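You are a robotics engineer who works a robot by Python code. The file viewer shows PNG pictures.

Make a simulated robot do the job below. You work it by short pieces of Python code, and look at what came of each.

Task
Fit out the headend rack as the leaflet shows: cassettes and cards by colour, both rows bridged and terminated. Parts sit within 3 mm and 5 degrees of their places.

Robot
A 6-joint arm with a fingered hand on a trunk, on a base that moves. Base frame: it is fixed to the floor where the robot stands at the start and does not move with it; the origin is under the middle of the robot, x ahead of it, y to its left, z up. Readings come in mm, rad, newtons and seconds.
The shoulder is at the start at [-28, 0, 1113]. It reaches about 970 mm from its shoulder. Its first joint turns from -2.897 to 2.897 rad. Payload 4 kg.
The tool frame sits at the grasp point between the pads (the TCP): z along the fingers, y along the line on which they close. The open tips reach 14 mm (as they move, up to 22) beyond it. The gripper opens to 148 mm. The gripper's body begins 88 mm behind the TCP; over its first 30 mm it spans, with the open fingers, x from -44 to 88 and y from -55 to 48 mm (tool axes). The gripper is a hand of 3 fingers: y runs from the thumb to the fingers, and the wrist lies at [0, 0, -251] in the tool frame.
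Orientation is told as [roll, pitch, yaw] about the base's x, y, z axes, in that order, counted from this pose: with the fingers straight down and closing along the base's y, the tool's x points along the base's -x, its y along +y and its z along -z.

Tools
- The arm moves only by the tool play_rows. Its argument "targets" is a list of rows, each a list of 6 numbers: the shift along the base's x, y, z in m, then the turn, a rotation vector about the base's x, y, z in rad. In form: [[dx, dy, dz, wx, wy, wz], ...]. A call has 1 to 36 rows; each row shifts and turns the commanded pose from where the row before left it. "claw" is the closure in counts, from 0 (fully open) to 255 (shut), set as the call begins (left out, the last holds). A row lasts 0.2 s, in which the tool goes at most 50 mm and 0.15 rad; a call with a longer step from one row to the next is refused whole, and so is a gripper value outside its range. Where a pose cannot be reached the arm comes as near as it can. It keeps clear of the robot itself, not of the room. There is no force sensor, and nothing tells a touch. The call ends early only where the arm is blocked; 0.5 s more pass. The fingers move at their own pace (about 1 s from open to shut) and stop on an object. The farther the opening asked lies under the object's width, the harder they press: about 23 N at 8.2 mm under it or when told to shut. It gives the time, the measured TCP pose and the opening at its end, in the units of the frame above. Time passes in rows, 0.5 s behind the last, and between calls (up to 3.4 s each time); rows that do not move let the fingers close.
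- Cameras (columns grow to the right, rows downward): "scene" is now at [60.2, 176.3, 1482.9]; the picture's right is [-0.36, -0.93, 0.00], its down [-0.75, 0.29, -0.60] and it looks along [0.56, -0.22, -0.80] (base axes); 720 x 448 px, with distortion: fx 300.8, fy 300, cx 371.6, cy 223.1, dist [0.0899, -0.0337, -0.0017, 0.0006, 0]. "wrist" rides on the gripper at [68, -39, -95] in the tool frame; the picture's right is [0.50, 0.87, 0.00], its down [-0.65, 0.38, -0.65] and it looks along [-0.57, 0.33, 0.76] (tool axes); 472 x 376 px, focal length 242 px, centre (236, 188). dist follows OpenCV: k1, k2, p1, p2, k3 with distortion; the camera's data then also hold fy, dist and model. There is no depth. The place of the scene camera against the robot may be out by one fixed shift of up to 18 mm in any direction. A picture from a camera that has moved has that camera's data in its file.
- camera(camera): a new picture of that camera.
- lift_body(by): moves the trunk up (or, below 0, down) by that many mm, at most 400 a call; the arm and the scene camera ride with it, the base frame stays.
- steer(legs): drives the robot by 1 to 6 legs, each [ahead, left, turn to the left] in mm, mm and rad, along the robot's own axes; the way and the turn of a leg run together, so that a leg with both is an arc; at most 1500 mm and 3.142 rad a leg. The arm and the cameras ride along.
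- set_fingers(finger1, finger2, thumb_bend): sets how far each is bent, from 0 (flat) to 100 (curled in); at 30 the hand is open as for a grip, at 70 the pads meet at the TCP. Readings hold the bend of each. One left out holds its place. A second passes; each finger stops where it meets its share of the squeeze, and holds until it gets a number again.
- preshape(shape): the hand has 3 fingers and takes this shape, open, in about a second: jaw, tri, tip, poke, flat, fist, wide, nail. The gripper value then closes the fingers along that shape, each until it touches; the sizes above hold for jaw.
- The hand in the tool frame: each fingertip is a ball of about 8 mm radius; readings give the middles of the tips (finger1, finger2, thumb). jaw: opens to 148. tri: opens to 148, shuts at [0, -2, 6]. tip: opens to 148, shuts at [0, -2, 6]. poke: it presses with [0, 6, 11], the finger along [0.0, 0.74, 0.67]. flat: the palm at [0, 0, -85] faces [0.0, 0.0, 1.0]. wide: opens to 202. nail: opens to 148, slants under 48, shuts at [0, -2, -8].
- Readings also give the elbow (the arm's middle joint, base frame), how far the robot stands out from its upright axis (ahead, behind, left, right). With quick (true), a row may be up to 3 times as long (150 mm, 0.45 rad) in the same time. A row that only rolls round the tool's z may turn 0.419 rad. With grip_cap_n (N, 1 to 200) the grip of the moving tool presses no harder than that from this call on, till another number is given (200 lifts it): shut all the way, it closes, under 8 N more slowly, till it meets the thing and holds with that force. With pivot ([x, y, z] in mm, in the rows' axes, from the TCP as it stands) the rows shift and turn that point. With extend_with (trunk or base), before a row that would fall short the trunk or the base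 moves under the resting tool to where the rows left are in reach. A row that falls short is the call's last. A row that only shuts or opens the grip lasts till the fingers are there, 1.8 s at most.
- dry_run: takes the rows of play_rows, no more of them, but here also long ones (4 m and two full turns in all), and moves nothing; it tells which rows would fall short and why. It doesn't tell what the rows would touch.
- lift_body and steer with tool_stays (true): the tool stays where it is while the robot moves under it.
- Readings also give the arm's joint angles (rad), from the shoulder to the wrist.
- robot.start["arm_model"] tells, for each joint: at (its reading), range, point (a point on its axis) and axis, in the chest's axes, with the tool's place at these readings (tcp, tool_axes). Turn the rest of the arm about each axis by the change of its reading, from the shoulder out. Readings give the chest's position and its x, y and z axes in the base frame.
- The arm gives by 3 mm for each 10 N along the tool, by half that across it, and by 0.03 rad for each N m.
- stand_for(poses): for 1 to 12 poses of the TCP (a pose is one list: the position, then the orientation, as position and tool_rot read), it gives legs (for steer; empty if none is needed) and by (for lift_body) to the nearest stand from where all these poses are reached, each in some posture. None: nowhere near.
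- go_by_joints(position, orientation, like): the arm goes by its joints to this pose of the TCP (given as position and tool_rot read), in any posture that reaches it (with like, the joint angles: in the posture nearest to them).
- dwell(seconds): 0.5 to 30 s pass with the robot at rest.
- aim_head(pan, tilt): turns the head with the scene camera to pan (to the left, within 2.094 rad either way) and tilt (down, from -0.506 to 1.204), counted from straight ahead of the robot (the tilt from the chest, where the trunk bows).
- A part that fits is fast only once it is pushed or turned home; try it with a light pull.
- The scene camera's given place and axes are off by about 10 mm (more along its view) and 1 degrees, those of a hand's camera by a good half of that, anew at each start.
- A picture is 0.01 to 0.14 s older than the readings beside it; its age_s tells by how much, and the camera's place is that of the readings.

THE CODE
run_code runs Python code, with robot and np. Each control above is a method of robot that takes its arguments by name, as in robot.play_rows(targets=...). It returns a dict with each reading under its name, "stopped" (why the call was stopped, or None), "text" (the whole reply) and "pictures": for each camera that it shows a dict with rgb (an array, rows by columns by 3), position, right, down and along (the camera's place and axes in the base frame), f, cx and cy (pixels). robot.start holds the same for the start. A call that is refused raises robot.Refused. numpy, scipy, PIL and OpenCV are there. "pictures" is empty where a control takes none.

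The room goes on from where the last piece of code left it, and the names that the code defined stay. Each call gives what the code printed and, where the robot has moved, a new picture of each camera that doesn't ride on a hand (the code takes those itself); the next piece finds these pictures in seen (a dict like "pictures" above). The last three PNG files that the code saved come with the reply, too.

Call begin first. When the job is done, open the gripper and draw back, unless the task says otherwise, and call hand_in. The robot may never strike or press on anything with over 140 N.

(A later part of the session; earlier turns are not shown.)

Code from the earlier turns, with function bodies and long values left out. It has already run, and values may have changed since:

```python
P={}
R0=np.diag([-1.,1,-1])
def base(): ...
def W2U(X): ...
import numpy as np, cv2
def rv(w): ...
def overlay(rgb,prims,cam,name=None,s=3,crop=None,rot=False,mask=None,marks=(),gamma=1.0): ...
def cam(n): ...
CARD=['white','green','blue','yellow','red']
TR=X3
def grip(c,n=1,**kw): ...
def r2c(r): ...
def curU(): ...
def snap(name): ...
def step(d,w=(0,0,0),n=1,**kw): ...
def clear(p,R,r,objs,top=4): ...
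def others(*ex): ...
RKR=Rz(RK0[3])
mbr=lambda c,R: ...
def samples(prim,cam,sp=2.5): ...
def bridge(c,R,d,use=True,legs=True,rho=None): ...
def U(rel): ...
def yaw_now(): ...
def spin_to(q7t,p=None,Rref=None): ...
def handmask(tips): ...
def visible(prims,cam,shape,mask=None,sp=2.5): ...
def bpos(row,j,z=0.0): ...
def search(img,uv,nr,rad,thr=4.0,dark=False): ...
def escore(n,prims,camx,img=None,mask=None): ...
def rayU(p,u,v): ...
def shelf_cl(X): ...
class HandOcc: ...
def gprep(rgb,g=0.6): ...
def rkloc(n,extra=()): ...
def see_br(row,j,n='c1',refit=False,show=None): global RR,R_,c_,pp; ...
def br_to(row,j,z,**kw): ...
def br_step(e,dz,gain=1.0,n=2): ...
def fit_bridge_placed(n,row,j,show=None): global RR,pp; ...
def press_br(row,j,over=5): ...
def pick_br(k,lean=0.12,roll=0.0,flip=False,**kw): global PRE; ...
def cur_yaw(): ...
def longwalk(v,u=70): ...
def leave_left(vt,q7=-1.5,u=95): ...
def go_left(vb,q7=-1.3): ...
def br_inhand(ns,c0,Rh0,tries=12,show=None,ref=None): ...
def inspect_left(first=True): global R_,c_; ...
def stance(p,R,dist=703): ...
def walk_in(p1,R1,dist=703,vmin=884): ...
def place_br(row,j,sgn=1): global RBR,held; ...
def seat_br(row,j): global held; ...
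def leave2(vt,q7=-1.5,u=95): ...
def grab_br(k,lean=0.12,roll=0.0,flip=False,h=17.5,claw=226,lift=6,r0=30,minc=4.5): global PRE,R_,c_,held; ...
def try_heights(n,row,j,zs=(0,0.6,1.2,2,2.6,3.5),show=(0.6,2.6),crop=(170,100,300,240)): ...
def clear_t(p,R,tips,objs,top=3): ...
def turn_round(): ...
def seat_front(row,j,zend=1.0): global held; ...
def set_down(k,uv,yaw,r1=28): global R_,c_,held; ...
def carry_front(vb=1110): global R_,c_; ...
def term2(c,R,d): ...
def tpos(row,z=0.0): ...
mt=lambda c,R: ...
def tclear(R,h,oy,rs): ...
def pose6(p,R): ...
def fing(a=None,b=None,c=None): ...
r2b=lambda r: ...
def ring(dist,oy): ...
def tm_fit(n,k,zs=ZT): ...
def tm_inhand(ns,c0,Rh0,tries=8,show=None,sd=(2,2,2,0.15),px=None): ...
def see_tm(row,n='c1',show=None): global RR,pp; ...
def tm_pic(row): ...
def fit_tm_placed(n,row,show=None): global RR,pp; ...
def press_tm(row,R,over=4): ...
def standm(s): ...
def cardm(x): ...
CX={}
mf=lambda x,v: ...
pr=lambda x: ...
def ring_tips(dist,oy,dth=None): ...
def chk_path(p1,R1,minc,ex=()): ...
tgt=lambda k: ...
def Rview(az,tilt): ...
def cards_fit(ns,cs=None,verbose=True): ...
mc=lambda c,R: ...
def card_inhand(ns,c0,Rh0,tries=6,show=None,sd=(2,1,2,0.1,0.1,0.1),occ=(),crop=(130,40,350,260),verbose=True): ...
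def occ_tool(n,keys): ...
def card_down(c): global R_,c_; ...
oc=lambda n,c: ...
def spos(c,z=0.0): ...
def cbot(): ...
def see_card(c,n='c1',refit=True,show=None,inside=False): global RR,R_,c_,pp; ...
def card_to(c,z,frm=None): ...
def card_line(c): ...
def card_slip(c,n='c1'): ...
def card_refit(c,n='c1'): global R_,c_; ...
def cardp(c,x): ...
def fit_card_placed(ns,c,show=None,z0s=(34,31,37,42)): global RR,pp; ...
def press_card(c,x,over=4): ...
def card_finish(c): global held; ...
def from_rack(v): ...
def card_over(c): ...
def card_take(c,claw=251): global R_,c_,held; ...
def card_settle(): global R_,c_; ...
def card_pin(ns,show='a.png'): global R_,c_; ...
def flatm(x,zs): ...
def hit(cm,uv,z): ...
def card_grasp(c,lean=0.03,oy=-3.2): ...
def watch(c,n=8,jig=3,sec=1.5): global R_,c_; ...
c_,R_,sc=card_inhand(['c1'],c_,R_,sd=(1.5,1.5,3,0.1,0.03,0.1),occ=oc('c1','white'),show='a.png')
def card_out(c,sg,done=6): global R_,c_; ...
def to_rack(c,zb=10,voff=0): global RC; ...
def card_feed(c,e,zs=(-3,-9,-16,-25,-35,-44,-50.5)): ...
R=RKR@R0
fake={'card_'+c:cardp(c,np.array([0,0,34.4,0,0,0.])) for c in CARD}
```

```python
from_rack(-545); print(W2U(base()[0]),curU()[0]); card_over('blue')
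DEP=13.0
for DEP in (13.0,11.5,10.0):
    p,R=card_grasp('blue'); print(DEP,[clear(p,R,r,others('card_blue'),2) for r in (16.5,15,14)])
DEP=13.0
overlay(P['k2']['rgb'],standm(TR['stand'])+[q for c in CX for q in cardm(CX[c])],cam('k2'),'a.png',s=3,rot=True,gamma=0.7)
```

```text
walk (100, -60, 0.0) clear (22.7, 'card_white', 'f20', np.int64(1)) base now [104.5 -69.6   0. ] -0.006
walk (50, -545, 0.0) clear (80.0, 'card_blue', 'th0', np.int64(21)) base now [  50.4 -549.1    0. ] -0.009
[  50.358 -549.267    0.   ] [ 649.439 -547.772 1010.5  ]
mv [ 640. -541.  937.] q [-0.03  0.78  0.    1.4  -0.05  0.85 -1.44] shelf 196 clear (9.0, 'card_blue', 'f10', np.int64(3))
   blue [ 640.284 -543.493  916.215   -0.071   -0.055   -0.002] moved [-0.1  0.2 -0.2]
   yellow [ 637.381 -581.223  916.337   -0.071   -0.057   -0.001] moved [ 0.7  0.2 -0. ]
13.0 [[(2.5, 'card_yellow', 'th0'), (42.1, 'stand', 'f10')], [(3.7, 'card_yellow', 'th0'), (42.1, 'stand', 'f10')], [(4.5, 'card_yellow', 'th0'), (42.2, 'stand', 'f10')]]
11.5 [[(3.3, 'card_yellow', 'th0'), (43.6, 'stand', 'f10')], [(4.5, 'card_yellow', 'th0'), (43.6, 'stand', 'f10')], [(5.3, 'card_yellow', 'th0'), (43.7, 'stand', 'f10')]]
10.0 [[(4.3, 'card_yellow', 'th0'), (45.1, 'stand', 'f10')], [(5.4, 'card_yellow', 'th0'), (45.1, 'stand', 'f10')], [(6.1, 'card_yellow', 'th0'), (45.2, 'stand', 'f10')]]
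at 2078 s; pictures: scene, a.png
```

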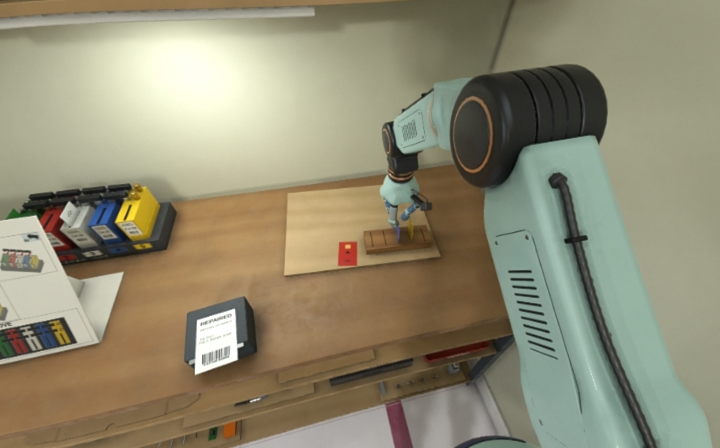

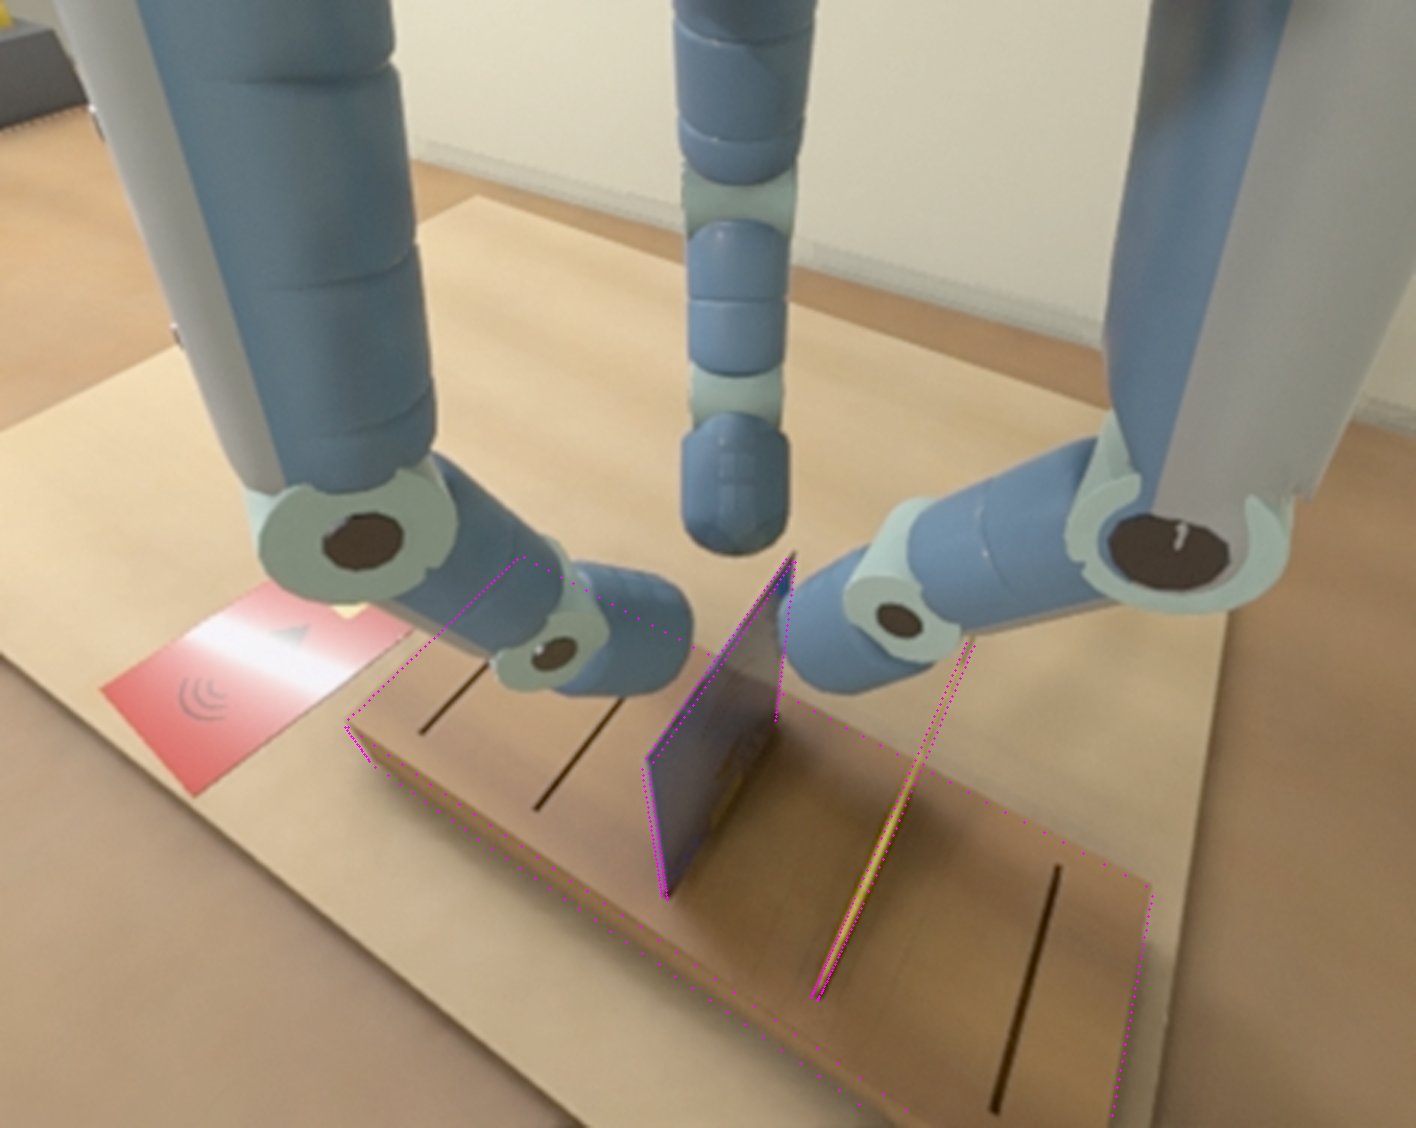

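```python
DEP=12.0
card_down('blue')
```

```text
[(2.5, 'card_blue', 'f10'), (3.0, 'card_yellow', 'th0'), (43.1, 'stand', 'f10')]
   blue [ 639.162 -543.799  916.097   -0.073   -0.056   -0.002] moved [-1.1 -0.3 -0.1]
  card inhand grip pt [-1.47 -4.49  5.91] bottom [ 0.79 -5.99 79.26] [0.02  0.031 0.007] score 0.58 n 123 [[14.6, 8.6, 4.8], [-13.6, 8.0, 5.4], [-0.1, -17.2, 6.4]]
at 2080 s; pictures: scene, a.png
```

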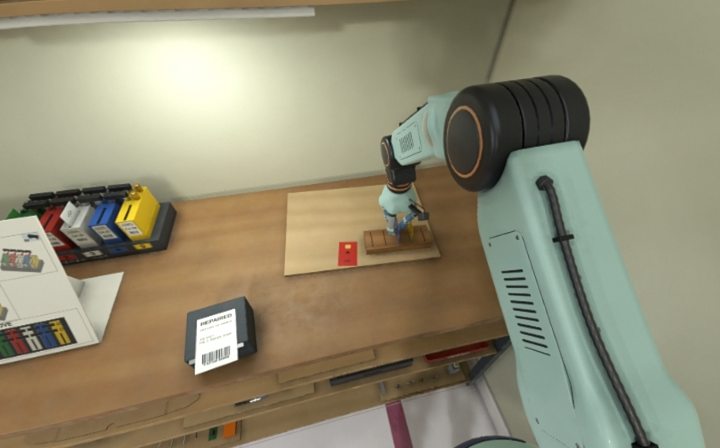

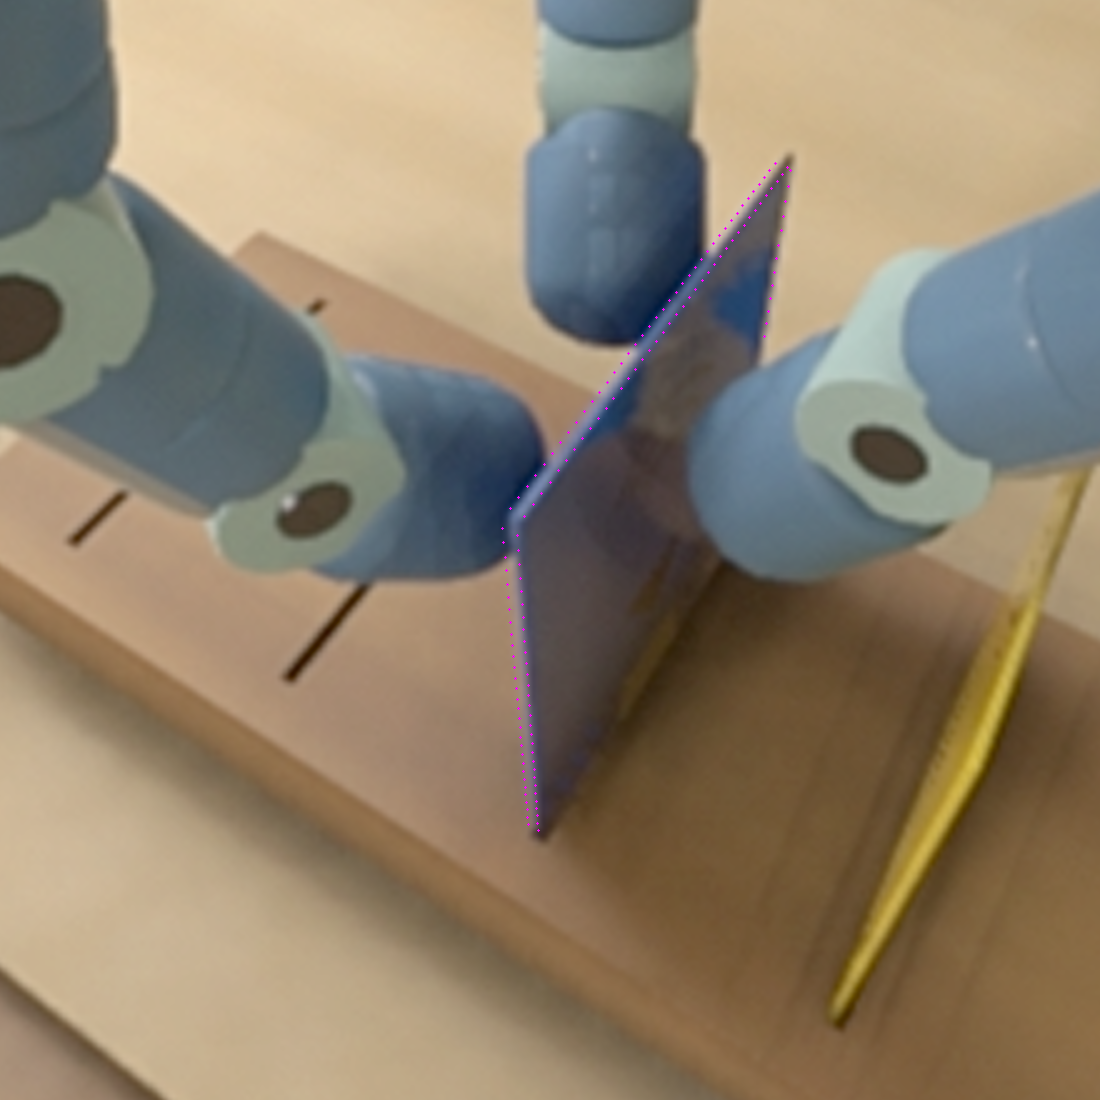

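```python
grip(r2c(13),2); step([1.0,-2.6,0],n=2); snap('c0')
c_,R_,sc=card_inhand(['c0'],c_+[1.0,2.6,0],R_,sd=(1.5,1.5,0.7,0.02,0.01,0.03),occ=oc('c0','blue'),show='b.png')
```

```text
card inhand grip pt [-0.59 -1.99  6.04] bottom [ 1.7  -3.48 79.39] [0.02  0.031 0.004] score 0.64 n 127 [[10.8, 6.7, 6.0], [-10.6, 6.8, 6.3], [-0.1, -14.9, 5.0]]
at 2082 s; pictures: scene, b.png
```

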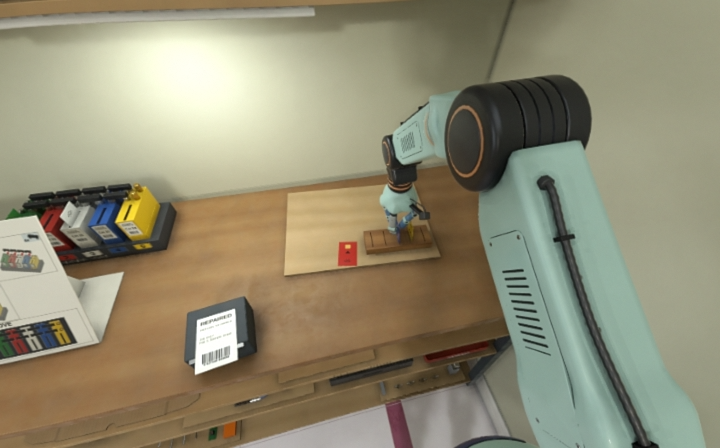

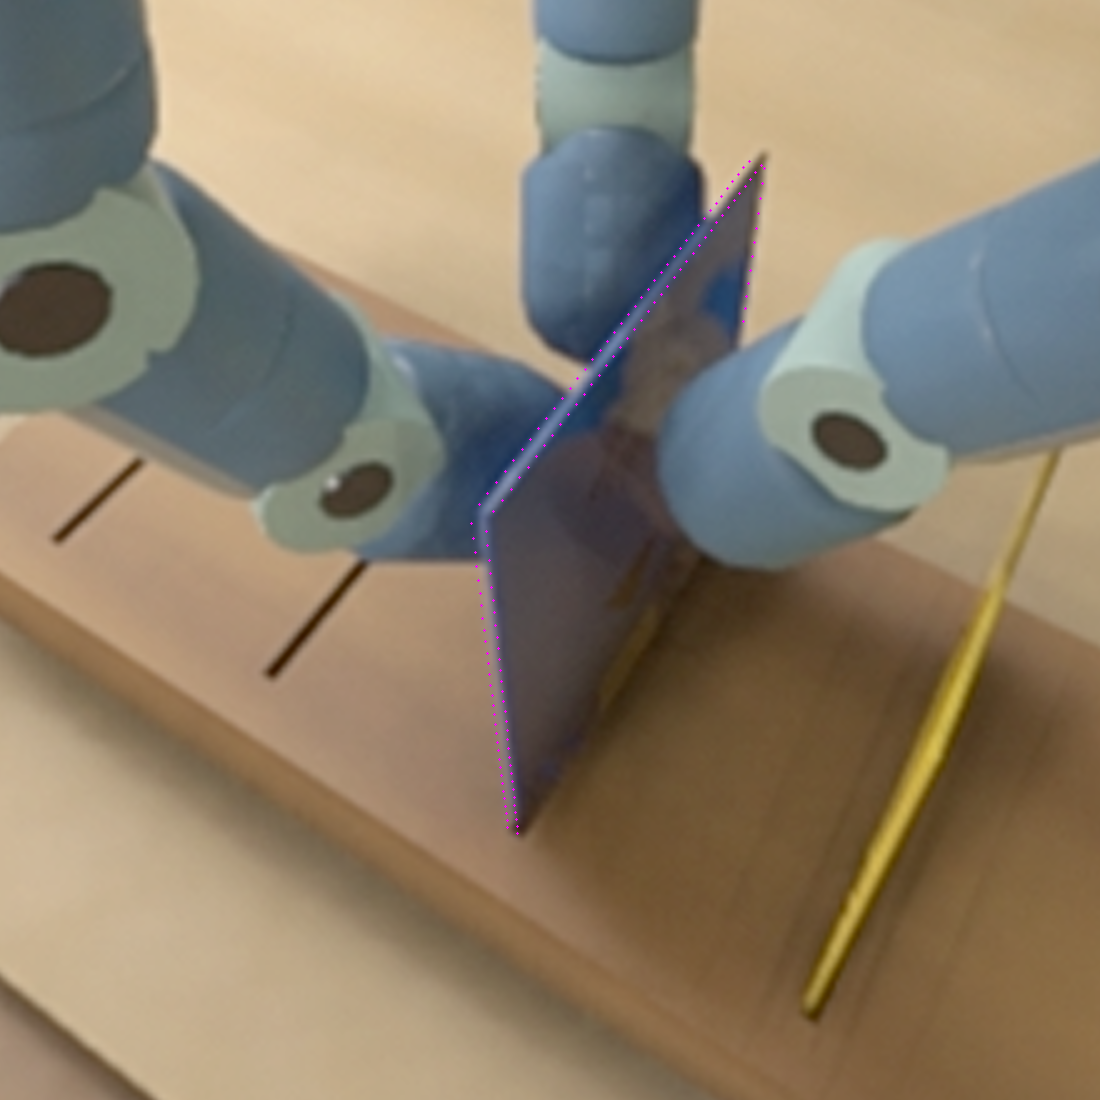

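```python
c='blue'
grip(255,8,grip_cap_n=14); held=('card_'+c,mc); snap('c1')
c_,R_,sc=card_inhand(['c1'],c_,R_,sd=(1.5,1.5,1.5,0.05,0.03,0.05),occ=oc('c1',c),show='a.png')
step(np.array([0,0.04,1])*8,n=3); watch(c,n=3)
```

```text
card inhand grip pt [-1.08 -1.3   5.6 ] bottom [ 1.38 -3.09 78.94] [0.025 0.033 0.009] score 0.64 n 125 [[6.1, 4.8, 5.6], [-6.3, 4.2, 5.4], [-0.2, -7.1, 6.2]]
  card inhand grip pt [-1.29 -1.14  5.8 ] bottom [ 1.25 -2.85 79.14] [0.023 0.034 0.012] score 0.63 n 136 [[6.1, 4.8, 5.6], [-6.3, 4.2, 5.4], [-0.2, -7.1, 6.2]]
  card inhand grip pt [-1.31 -1.13  5.91] bottom [ 1.23 -2.91 79.24] [0.024 0.034 0.012] score 0.63 n 135 [[6.1, 4.8, 5.6], [-6.3, 4.2, 5.4], [-0.2, -7.1, 6.2]]
  card inhand grip pt [-1.37 -1.09  5.99] bottom [ 1.07 -2.59 79.34] [0.021 0.033 0.012] score 0.63 n 135 [[6.1, 4.8, 5.6], [-6.3, 4.2, 5.4], [-0.2, -7.1, 6.2]]
at 2092 s; pictures: scene, a.png, b.png
```

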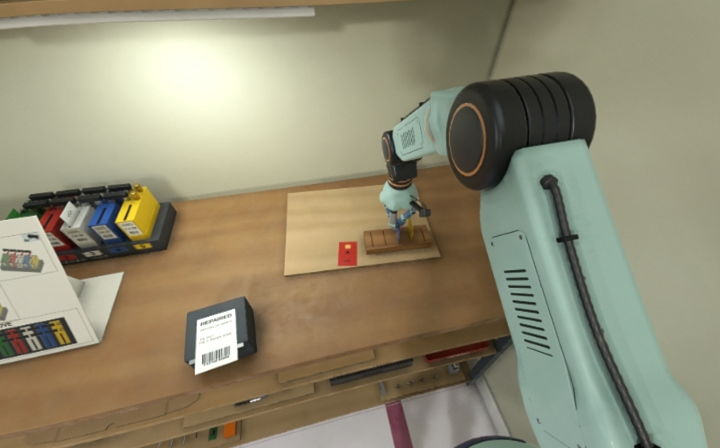

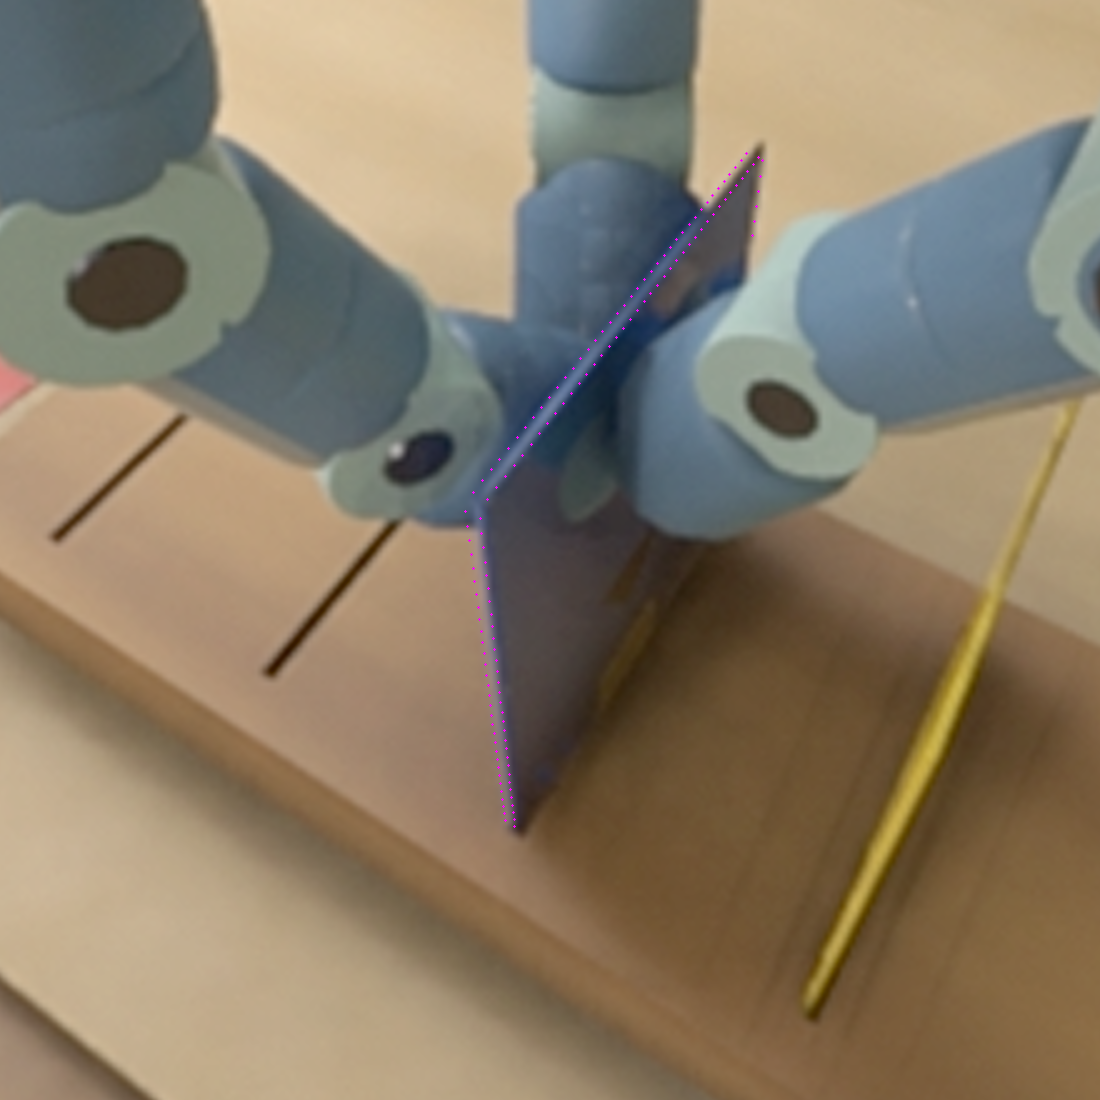

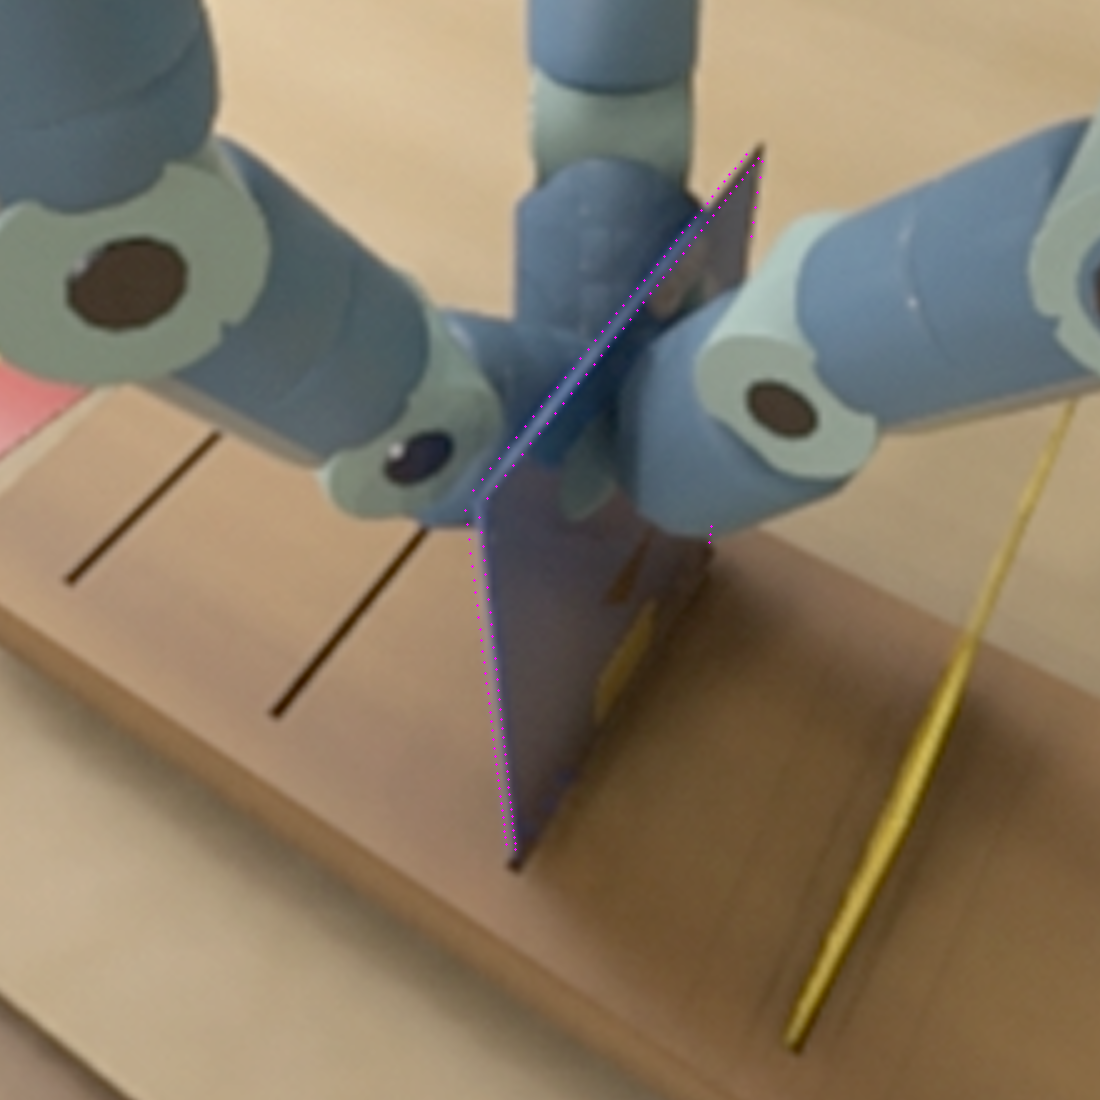

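```python
card_out('blue',1,8)
```

```text
card inhand grip pt [-1.15 -1.2   5.86] bottom [ 1.51 -1.41 79.21] [0.003 0.036 0.008] score 0.7 n 196 [[6.1, 4.8, 5.6], [-6.3, 4.2, 5.4], [-0.2, -7.1, 6.2]]
  card inhand grip pt [-2.65 -1.05  6.19] bottom [ 0.52 -1.36 79.52] [ 0.004  0.043 -0.002] score 0.73 n 201 [[6.1, 4.8, 5.6], [-4.9, 3.7, 5.8], [-0.2, -7.1, 6.2]]
  card inhand grip pt [-2.99 -0.86  6.75] bottom [ 0.35 -1.24 80.08] [ 0.005  0.045 -0.   ] score 0.76 n 205 [[6.1, 4.8, 5.6], [-4.9, 3.7, 5.8], [-0.2, -7.1, 6.2]]
  card inhand grip pt [-3.11 -0.79  6.93] bottom [ 0.28 -1.18 80.25] [0.005 0.046 0.   ] score 0.76 n 203 [[6.1, 4.8, 5.6], [-4.9, 3.7, 5.8], [-0.2, -7.1, 6.2]]
at 2103 s; pictures: scene, a.png
```

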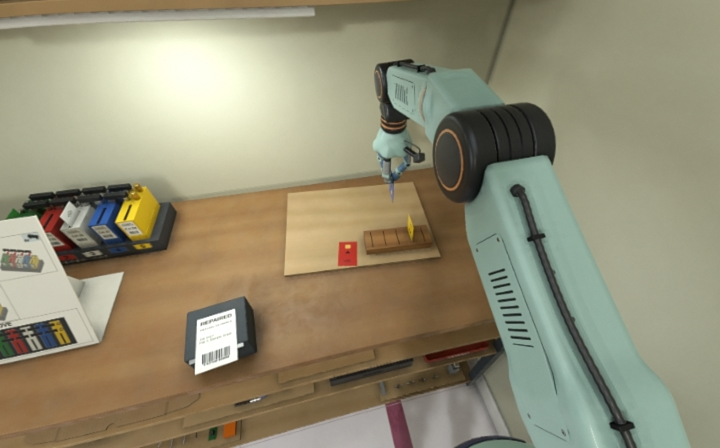

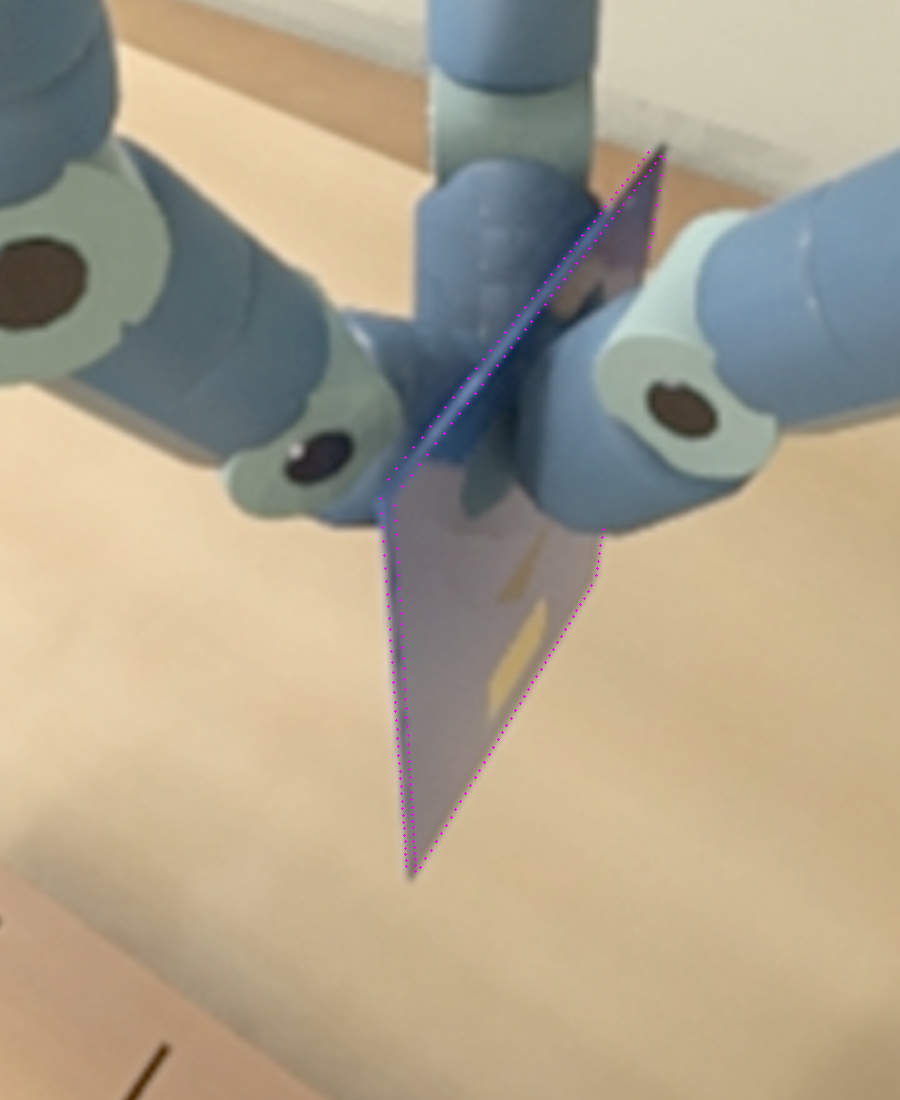

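```python
card_pin(['i0','i1','i2'],show='b.png'); cB=(c_.copy(),R_.copy())
to_rack('blue'); e,w=see_card('blue',refit=False,show='a.png')
```

```text
card inhand grip pt [ 0.   -1.85  4.12] bottom [ 2.62 -1.75 77.48] [-0.001  0.036  0.003] score 0.68 n 556 [[6.1, 4.8, 5.6], [-4.9, 3.7, 5.8], [-0.2, -7.1, 6.2]]
mv [ 736. -549. 1029.] q [-0.    0.99  0.    0.7  -0.    1.33 -1.57] shelf 83 clear (57.9, 'card_yellow', 'held', np.int64(0))
walk (70, -60, 0.0) clear (78.0, 'card_yellow', 'held', np.int64(0)) base now [ 64.6 -50.1   0. ] -0.008
walk (72, np.float64(205.772457735413), 0.0) clear (10.9, 'blue', 'held', np.int64(21)) base now [ 70.6 201.2   0. ] 0.003
walk (np.float64(108.04875659198171), np.float64(205.772457735413), 0.0) clear (9.8, 'blue', 'held', np.int64(21)) base now [107.4 205.3   0. ] 0.004
   card bottom off (u,v,up) [-1.82  7.61 10.7 ] rot [-0.003 -0.004  0.005] n 1544 0.34 read-seen [ 0.5 -0.3 -0.7]
at 2115 s; pictures: scene, b.png, a.png
```

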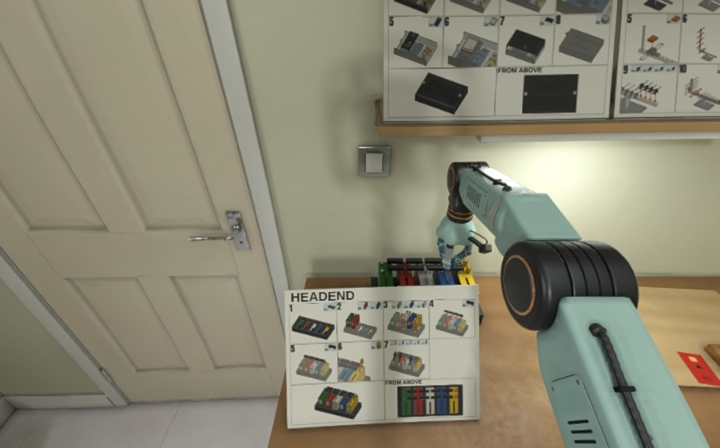

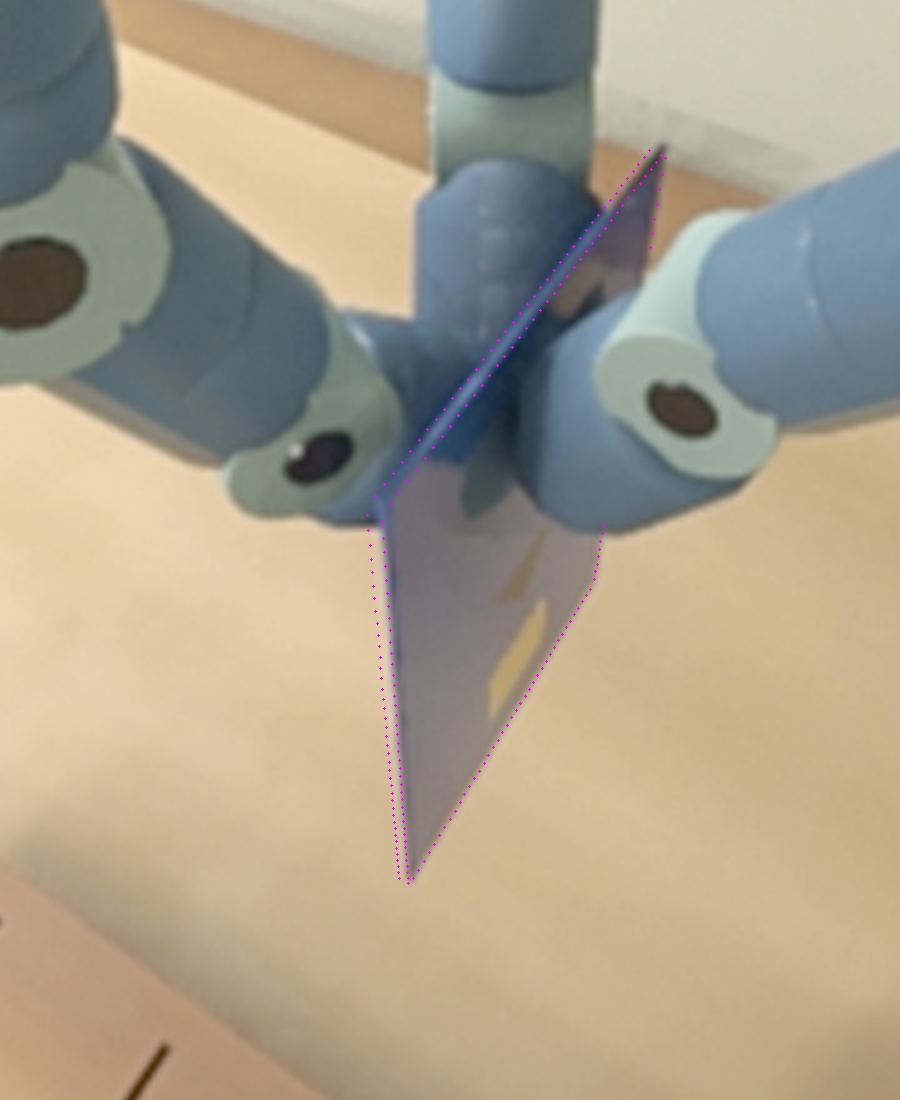

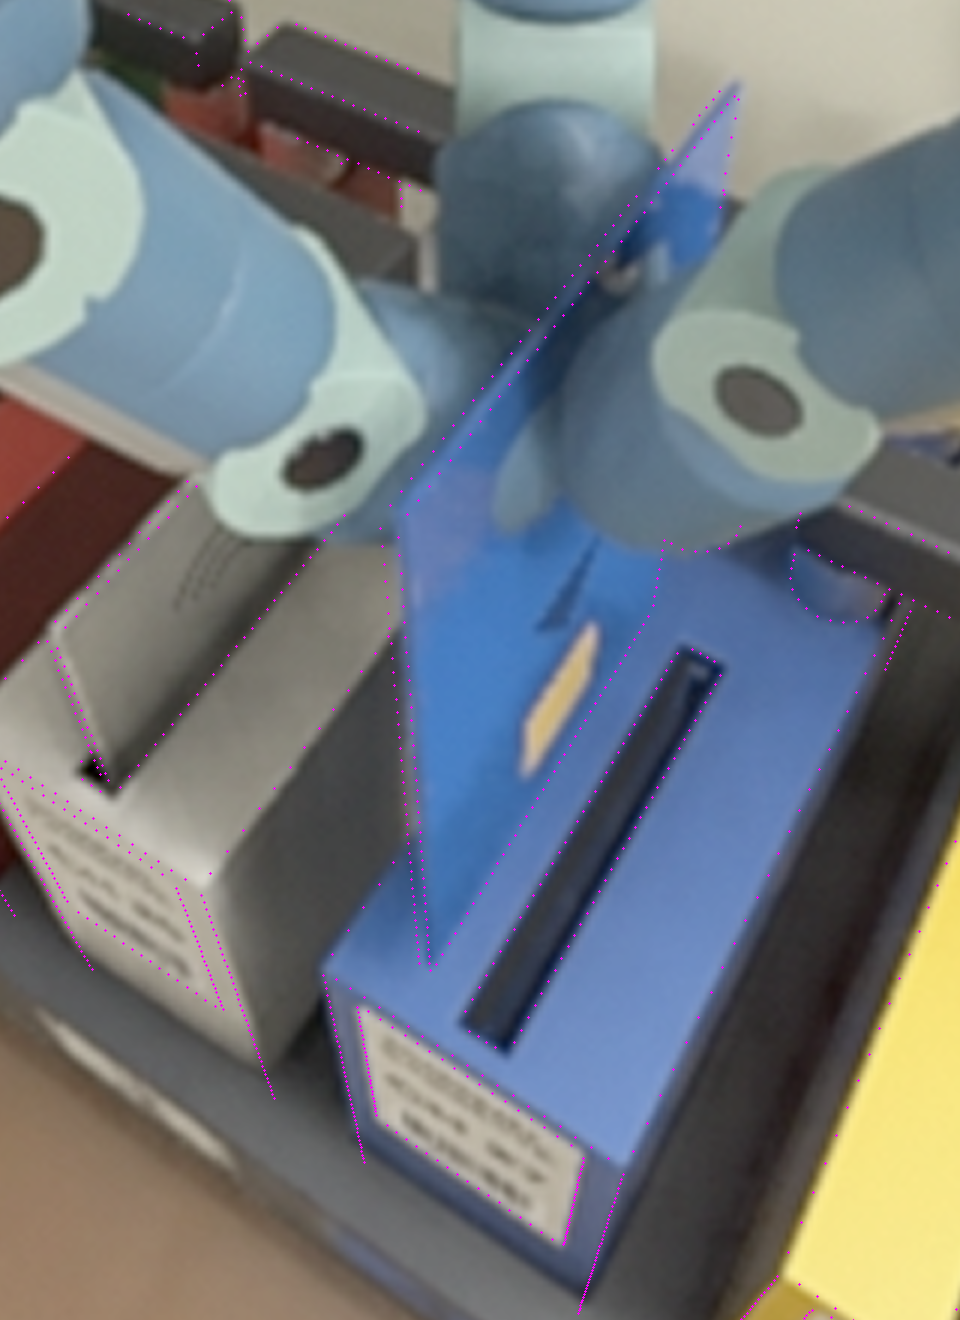

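```python
R_=rv([0.003,0.038,0.005])@R0; c_=np.array([-1.25,-1.2,5.8])-R_@[0,0,-DEP]; print(cbot())
e=card_line('blue')
```

```text
[ 1.539 -1.413 79.147]
   card bottom off (u,v,up) [-0.68  7.95  9.07] rot [-0.007 -0.002  0.003] n 1538 0.34 read-seen [ 0.5 -0.3 -0.7]
   card bottom off (u,v,up) [ 1.1  -0.93  5.96] rot [ 0.003 -0.002  0.004] n 1521 0.33 read-seen [0.1 0.8 0.4]
   card bottom off (u,v,up) [0.29 0.47 2.6 ] rot [ 0.002 -0.002  0.003] n 1505 0.32 read-seen [-0.1  0.6 -0.6]
at 2116 s; pictures: scene, a.png
```

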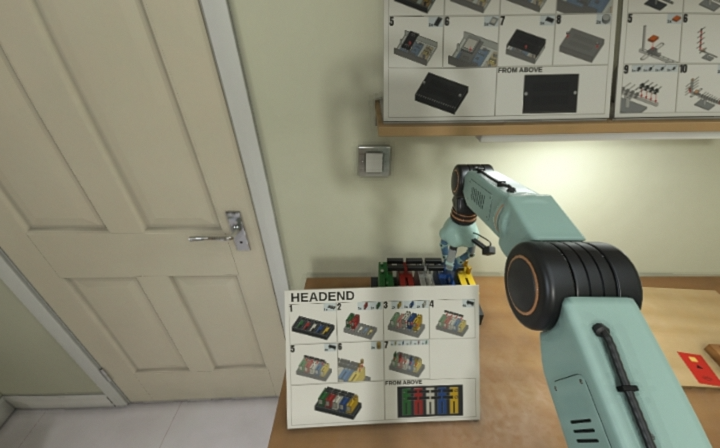

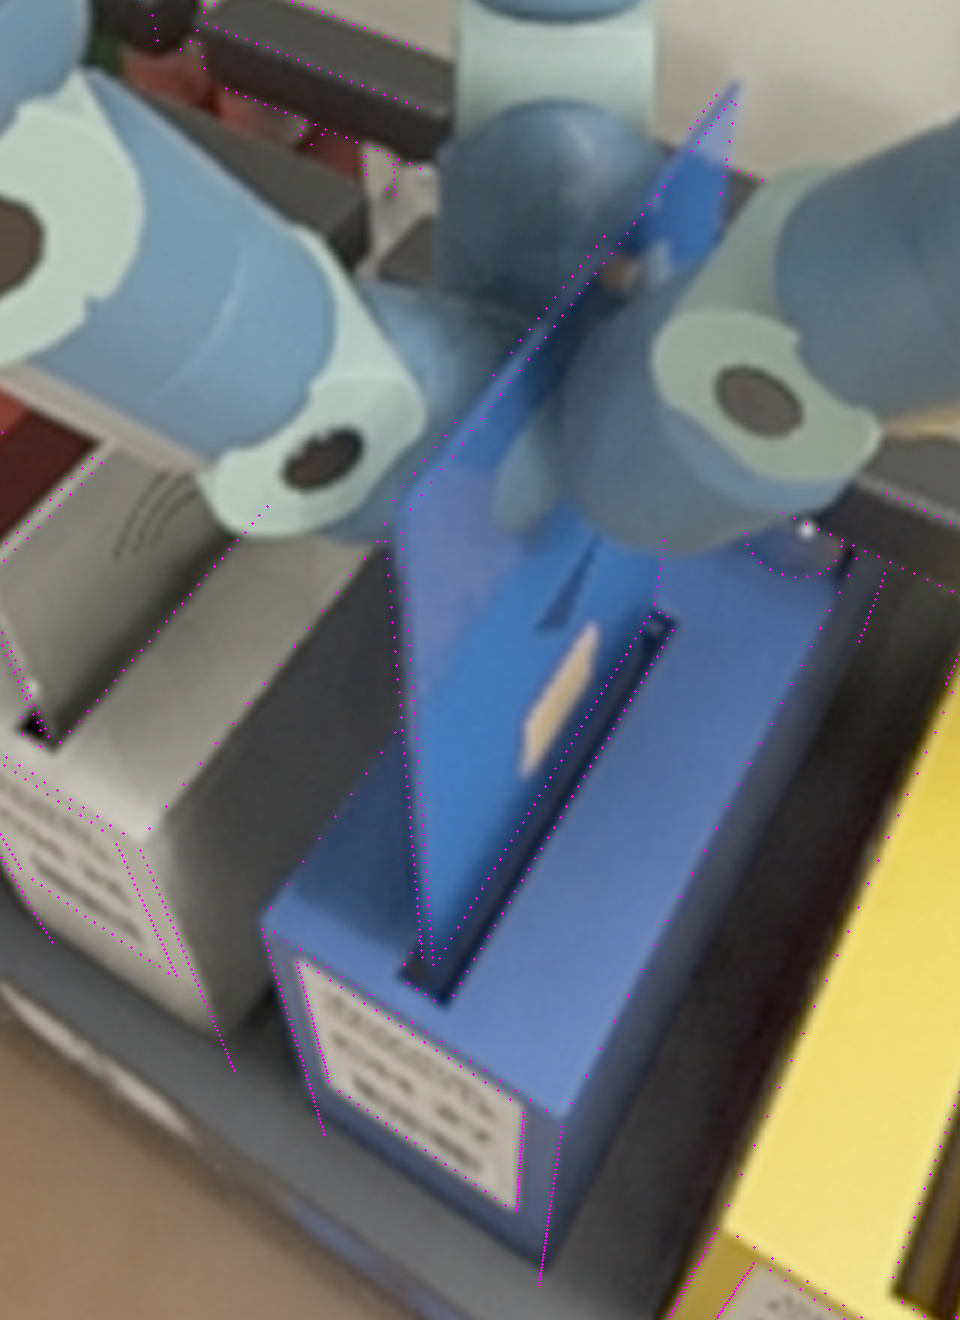

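```python
e,d=card_feed('blue',e)
```

```text
card bottom off (u,v,up) [ 0.21  0.49 -2.81] rot [ 0.002 -0.002  0.003] n 1520 0.32 read-seen [-0.9 -0.4  0.2]
      slip in hand [-0.6 -0.2  0.2] [-0.003 -0.    -0.003] 0.56 [[6, 5, 6], [-5, 4, 6], [0, -7, 6]]
   card bottom off (u,v,up) [ 0.24  0.48 -9.28] rot [ 0.001 -0.002  0.003] n 1539 0.33 read-seen [0.8 0.2 0.3]
      slip in hand [-0.5 -0.3 -0.2] [-0.005  0.002 -0.003] 0.57 [[6, 5, 6], [-5, 4, 6], [0, -7, 6]]
   card bottom off (u,v,up) [  0.21   0.48 -15.78] rot [ 0.001 -0.002  0.003] n 1543 0.33 read-seen [ 0.6  0.5 -0.9]
      slip in hand [-0.5 -0.3 -0.3] [-0.006  0.    -0.002] 0.53 [[6, 5, 6], [-5, 4, 6], [0, -7, 6]]
   card bottom off (u,v,up) [  0.15  -0.21 -24.25] rot [ 0.001 -0.003  0.004] n 1576 0.34 read-seen [ 0.2  0.  -0.7]
      slip in hand [-0.5 -0.3 -0.2] [-0.008  0.002 -0.001] 0.54 [[6, 5, 6], [-5, 4, 6], [0, -7, 6]]
   card bottom off (u,v,up) [ -0.91  -0.33 -34.98] rot [ 0.002 -0.001  0.003] n 1615 0.33 read-seen [ 0.8 -0.4 -0.1]
      slip in hand [-0.5 -0.3  0. ] [-0.006 -0.001 -0.001] 0.56 [[6, 5, 6], [-5, 4, 6], [0, -7, 6]]
   card bottom off (u,v,up) [  0.3   -0.27 -44.25] rot [ 0.002 -0.002  0.003] n 1680 0.33 read-seen [ 0.9 -0.9 -0.2]
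      slip in hand [-0.5 -0.2  0. ] [-0.01   0.006 -0.   ] 0.61 [[6, 5, 6], [-5, 4, 6], [0, -7, 6]]
   card bottom off (u,v,up) [  0.23  -0.2  -49.93] rot [ 0.002 -0.002  0.003] n 1694 0.34 read-seen [ 1.  -0.2  0.2]
      slip in hand [-0.5 -0.2  0.2] [-0.006  0.006 -0.002] 0.62 [[6, 5, 6], [-5, 4, 6], [0, -7, 6]]
at 2122 s; pictures: scene, a.png
```

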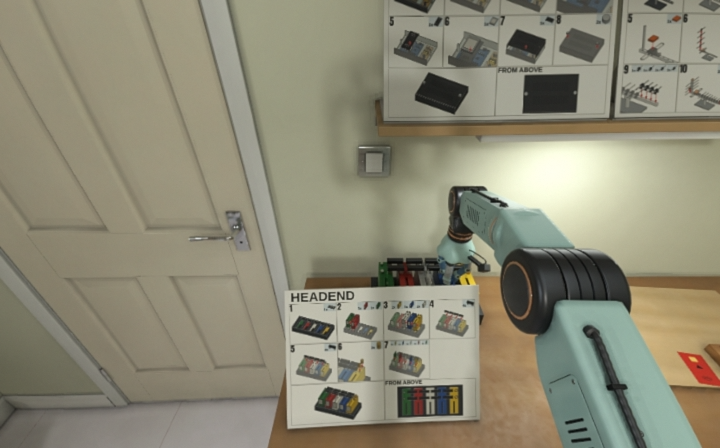

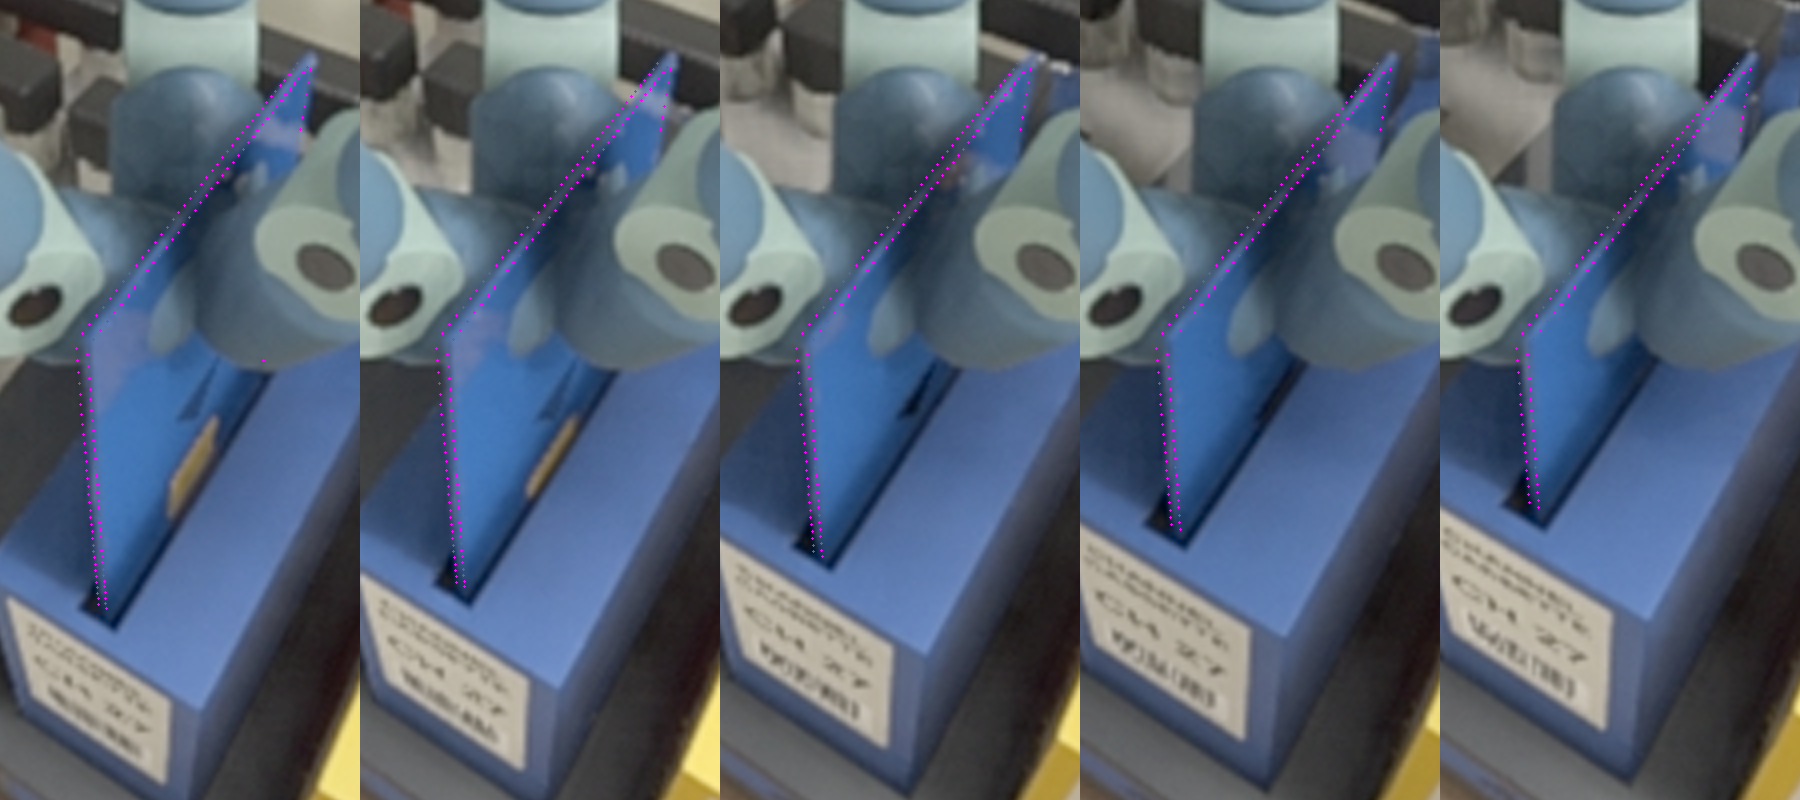

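```python
step([0,0,-1.5],n=2); e,w=see_card('blue',refit=False); card_finish('blue')
```

```text
card bottom off (u,v,up) [ -0.05  -0.17 -51.25] rot [ 0.002 -0.002  0.003] n 1685 0.32 read-seen [ 0.5 -0.3  0.2]
   card blue top [ 0.19 -1.11 33.77] rot [0.018 0.    0.002] score 0.58
pressed: off aim [-0.7 -0.1  4. ] [[6, 3, 6], [-5, 2, 7], [0, -6, 6]]
   card blue top [ 0.15 -0.93 33.75] rot [0.016 0.    0.002] score 0.58
at 2134 s; pictures: scene, a.png, b.png, c.png
```

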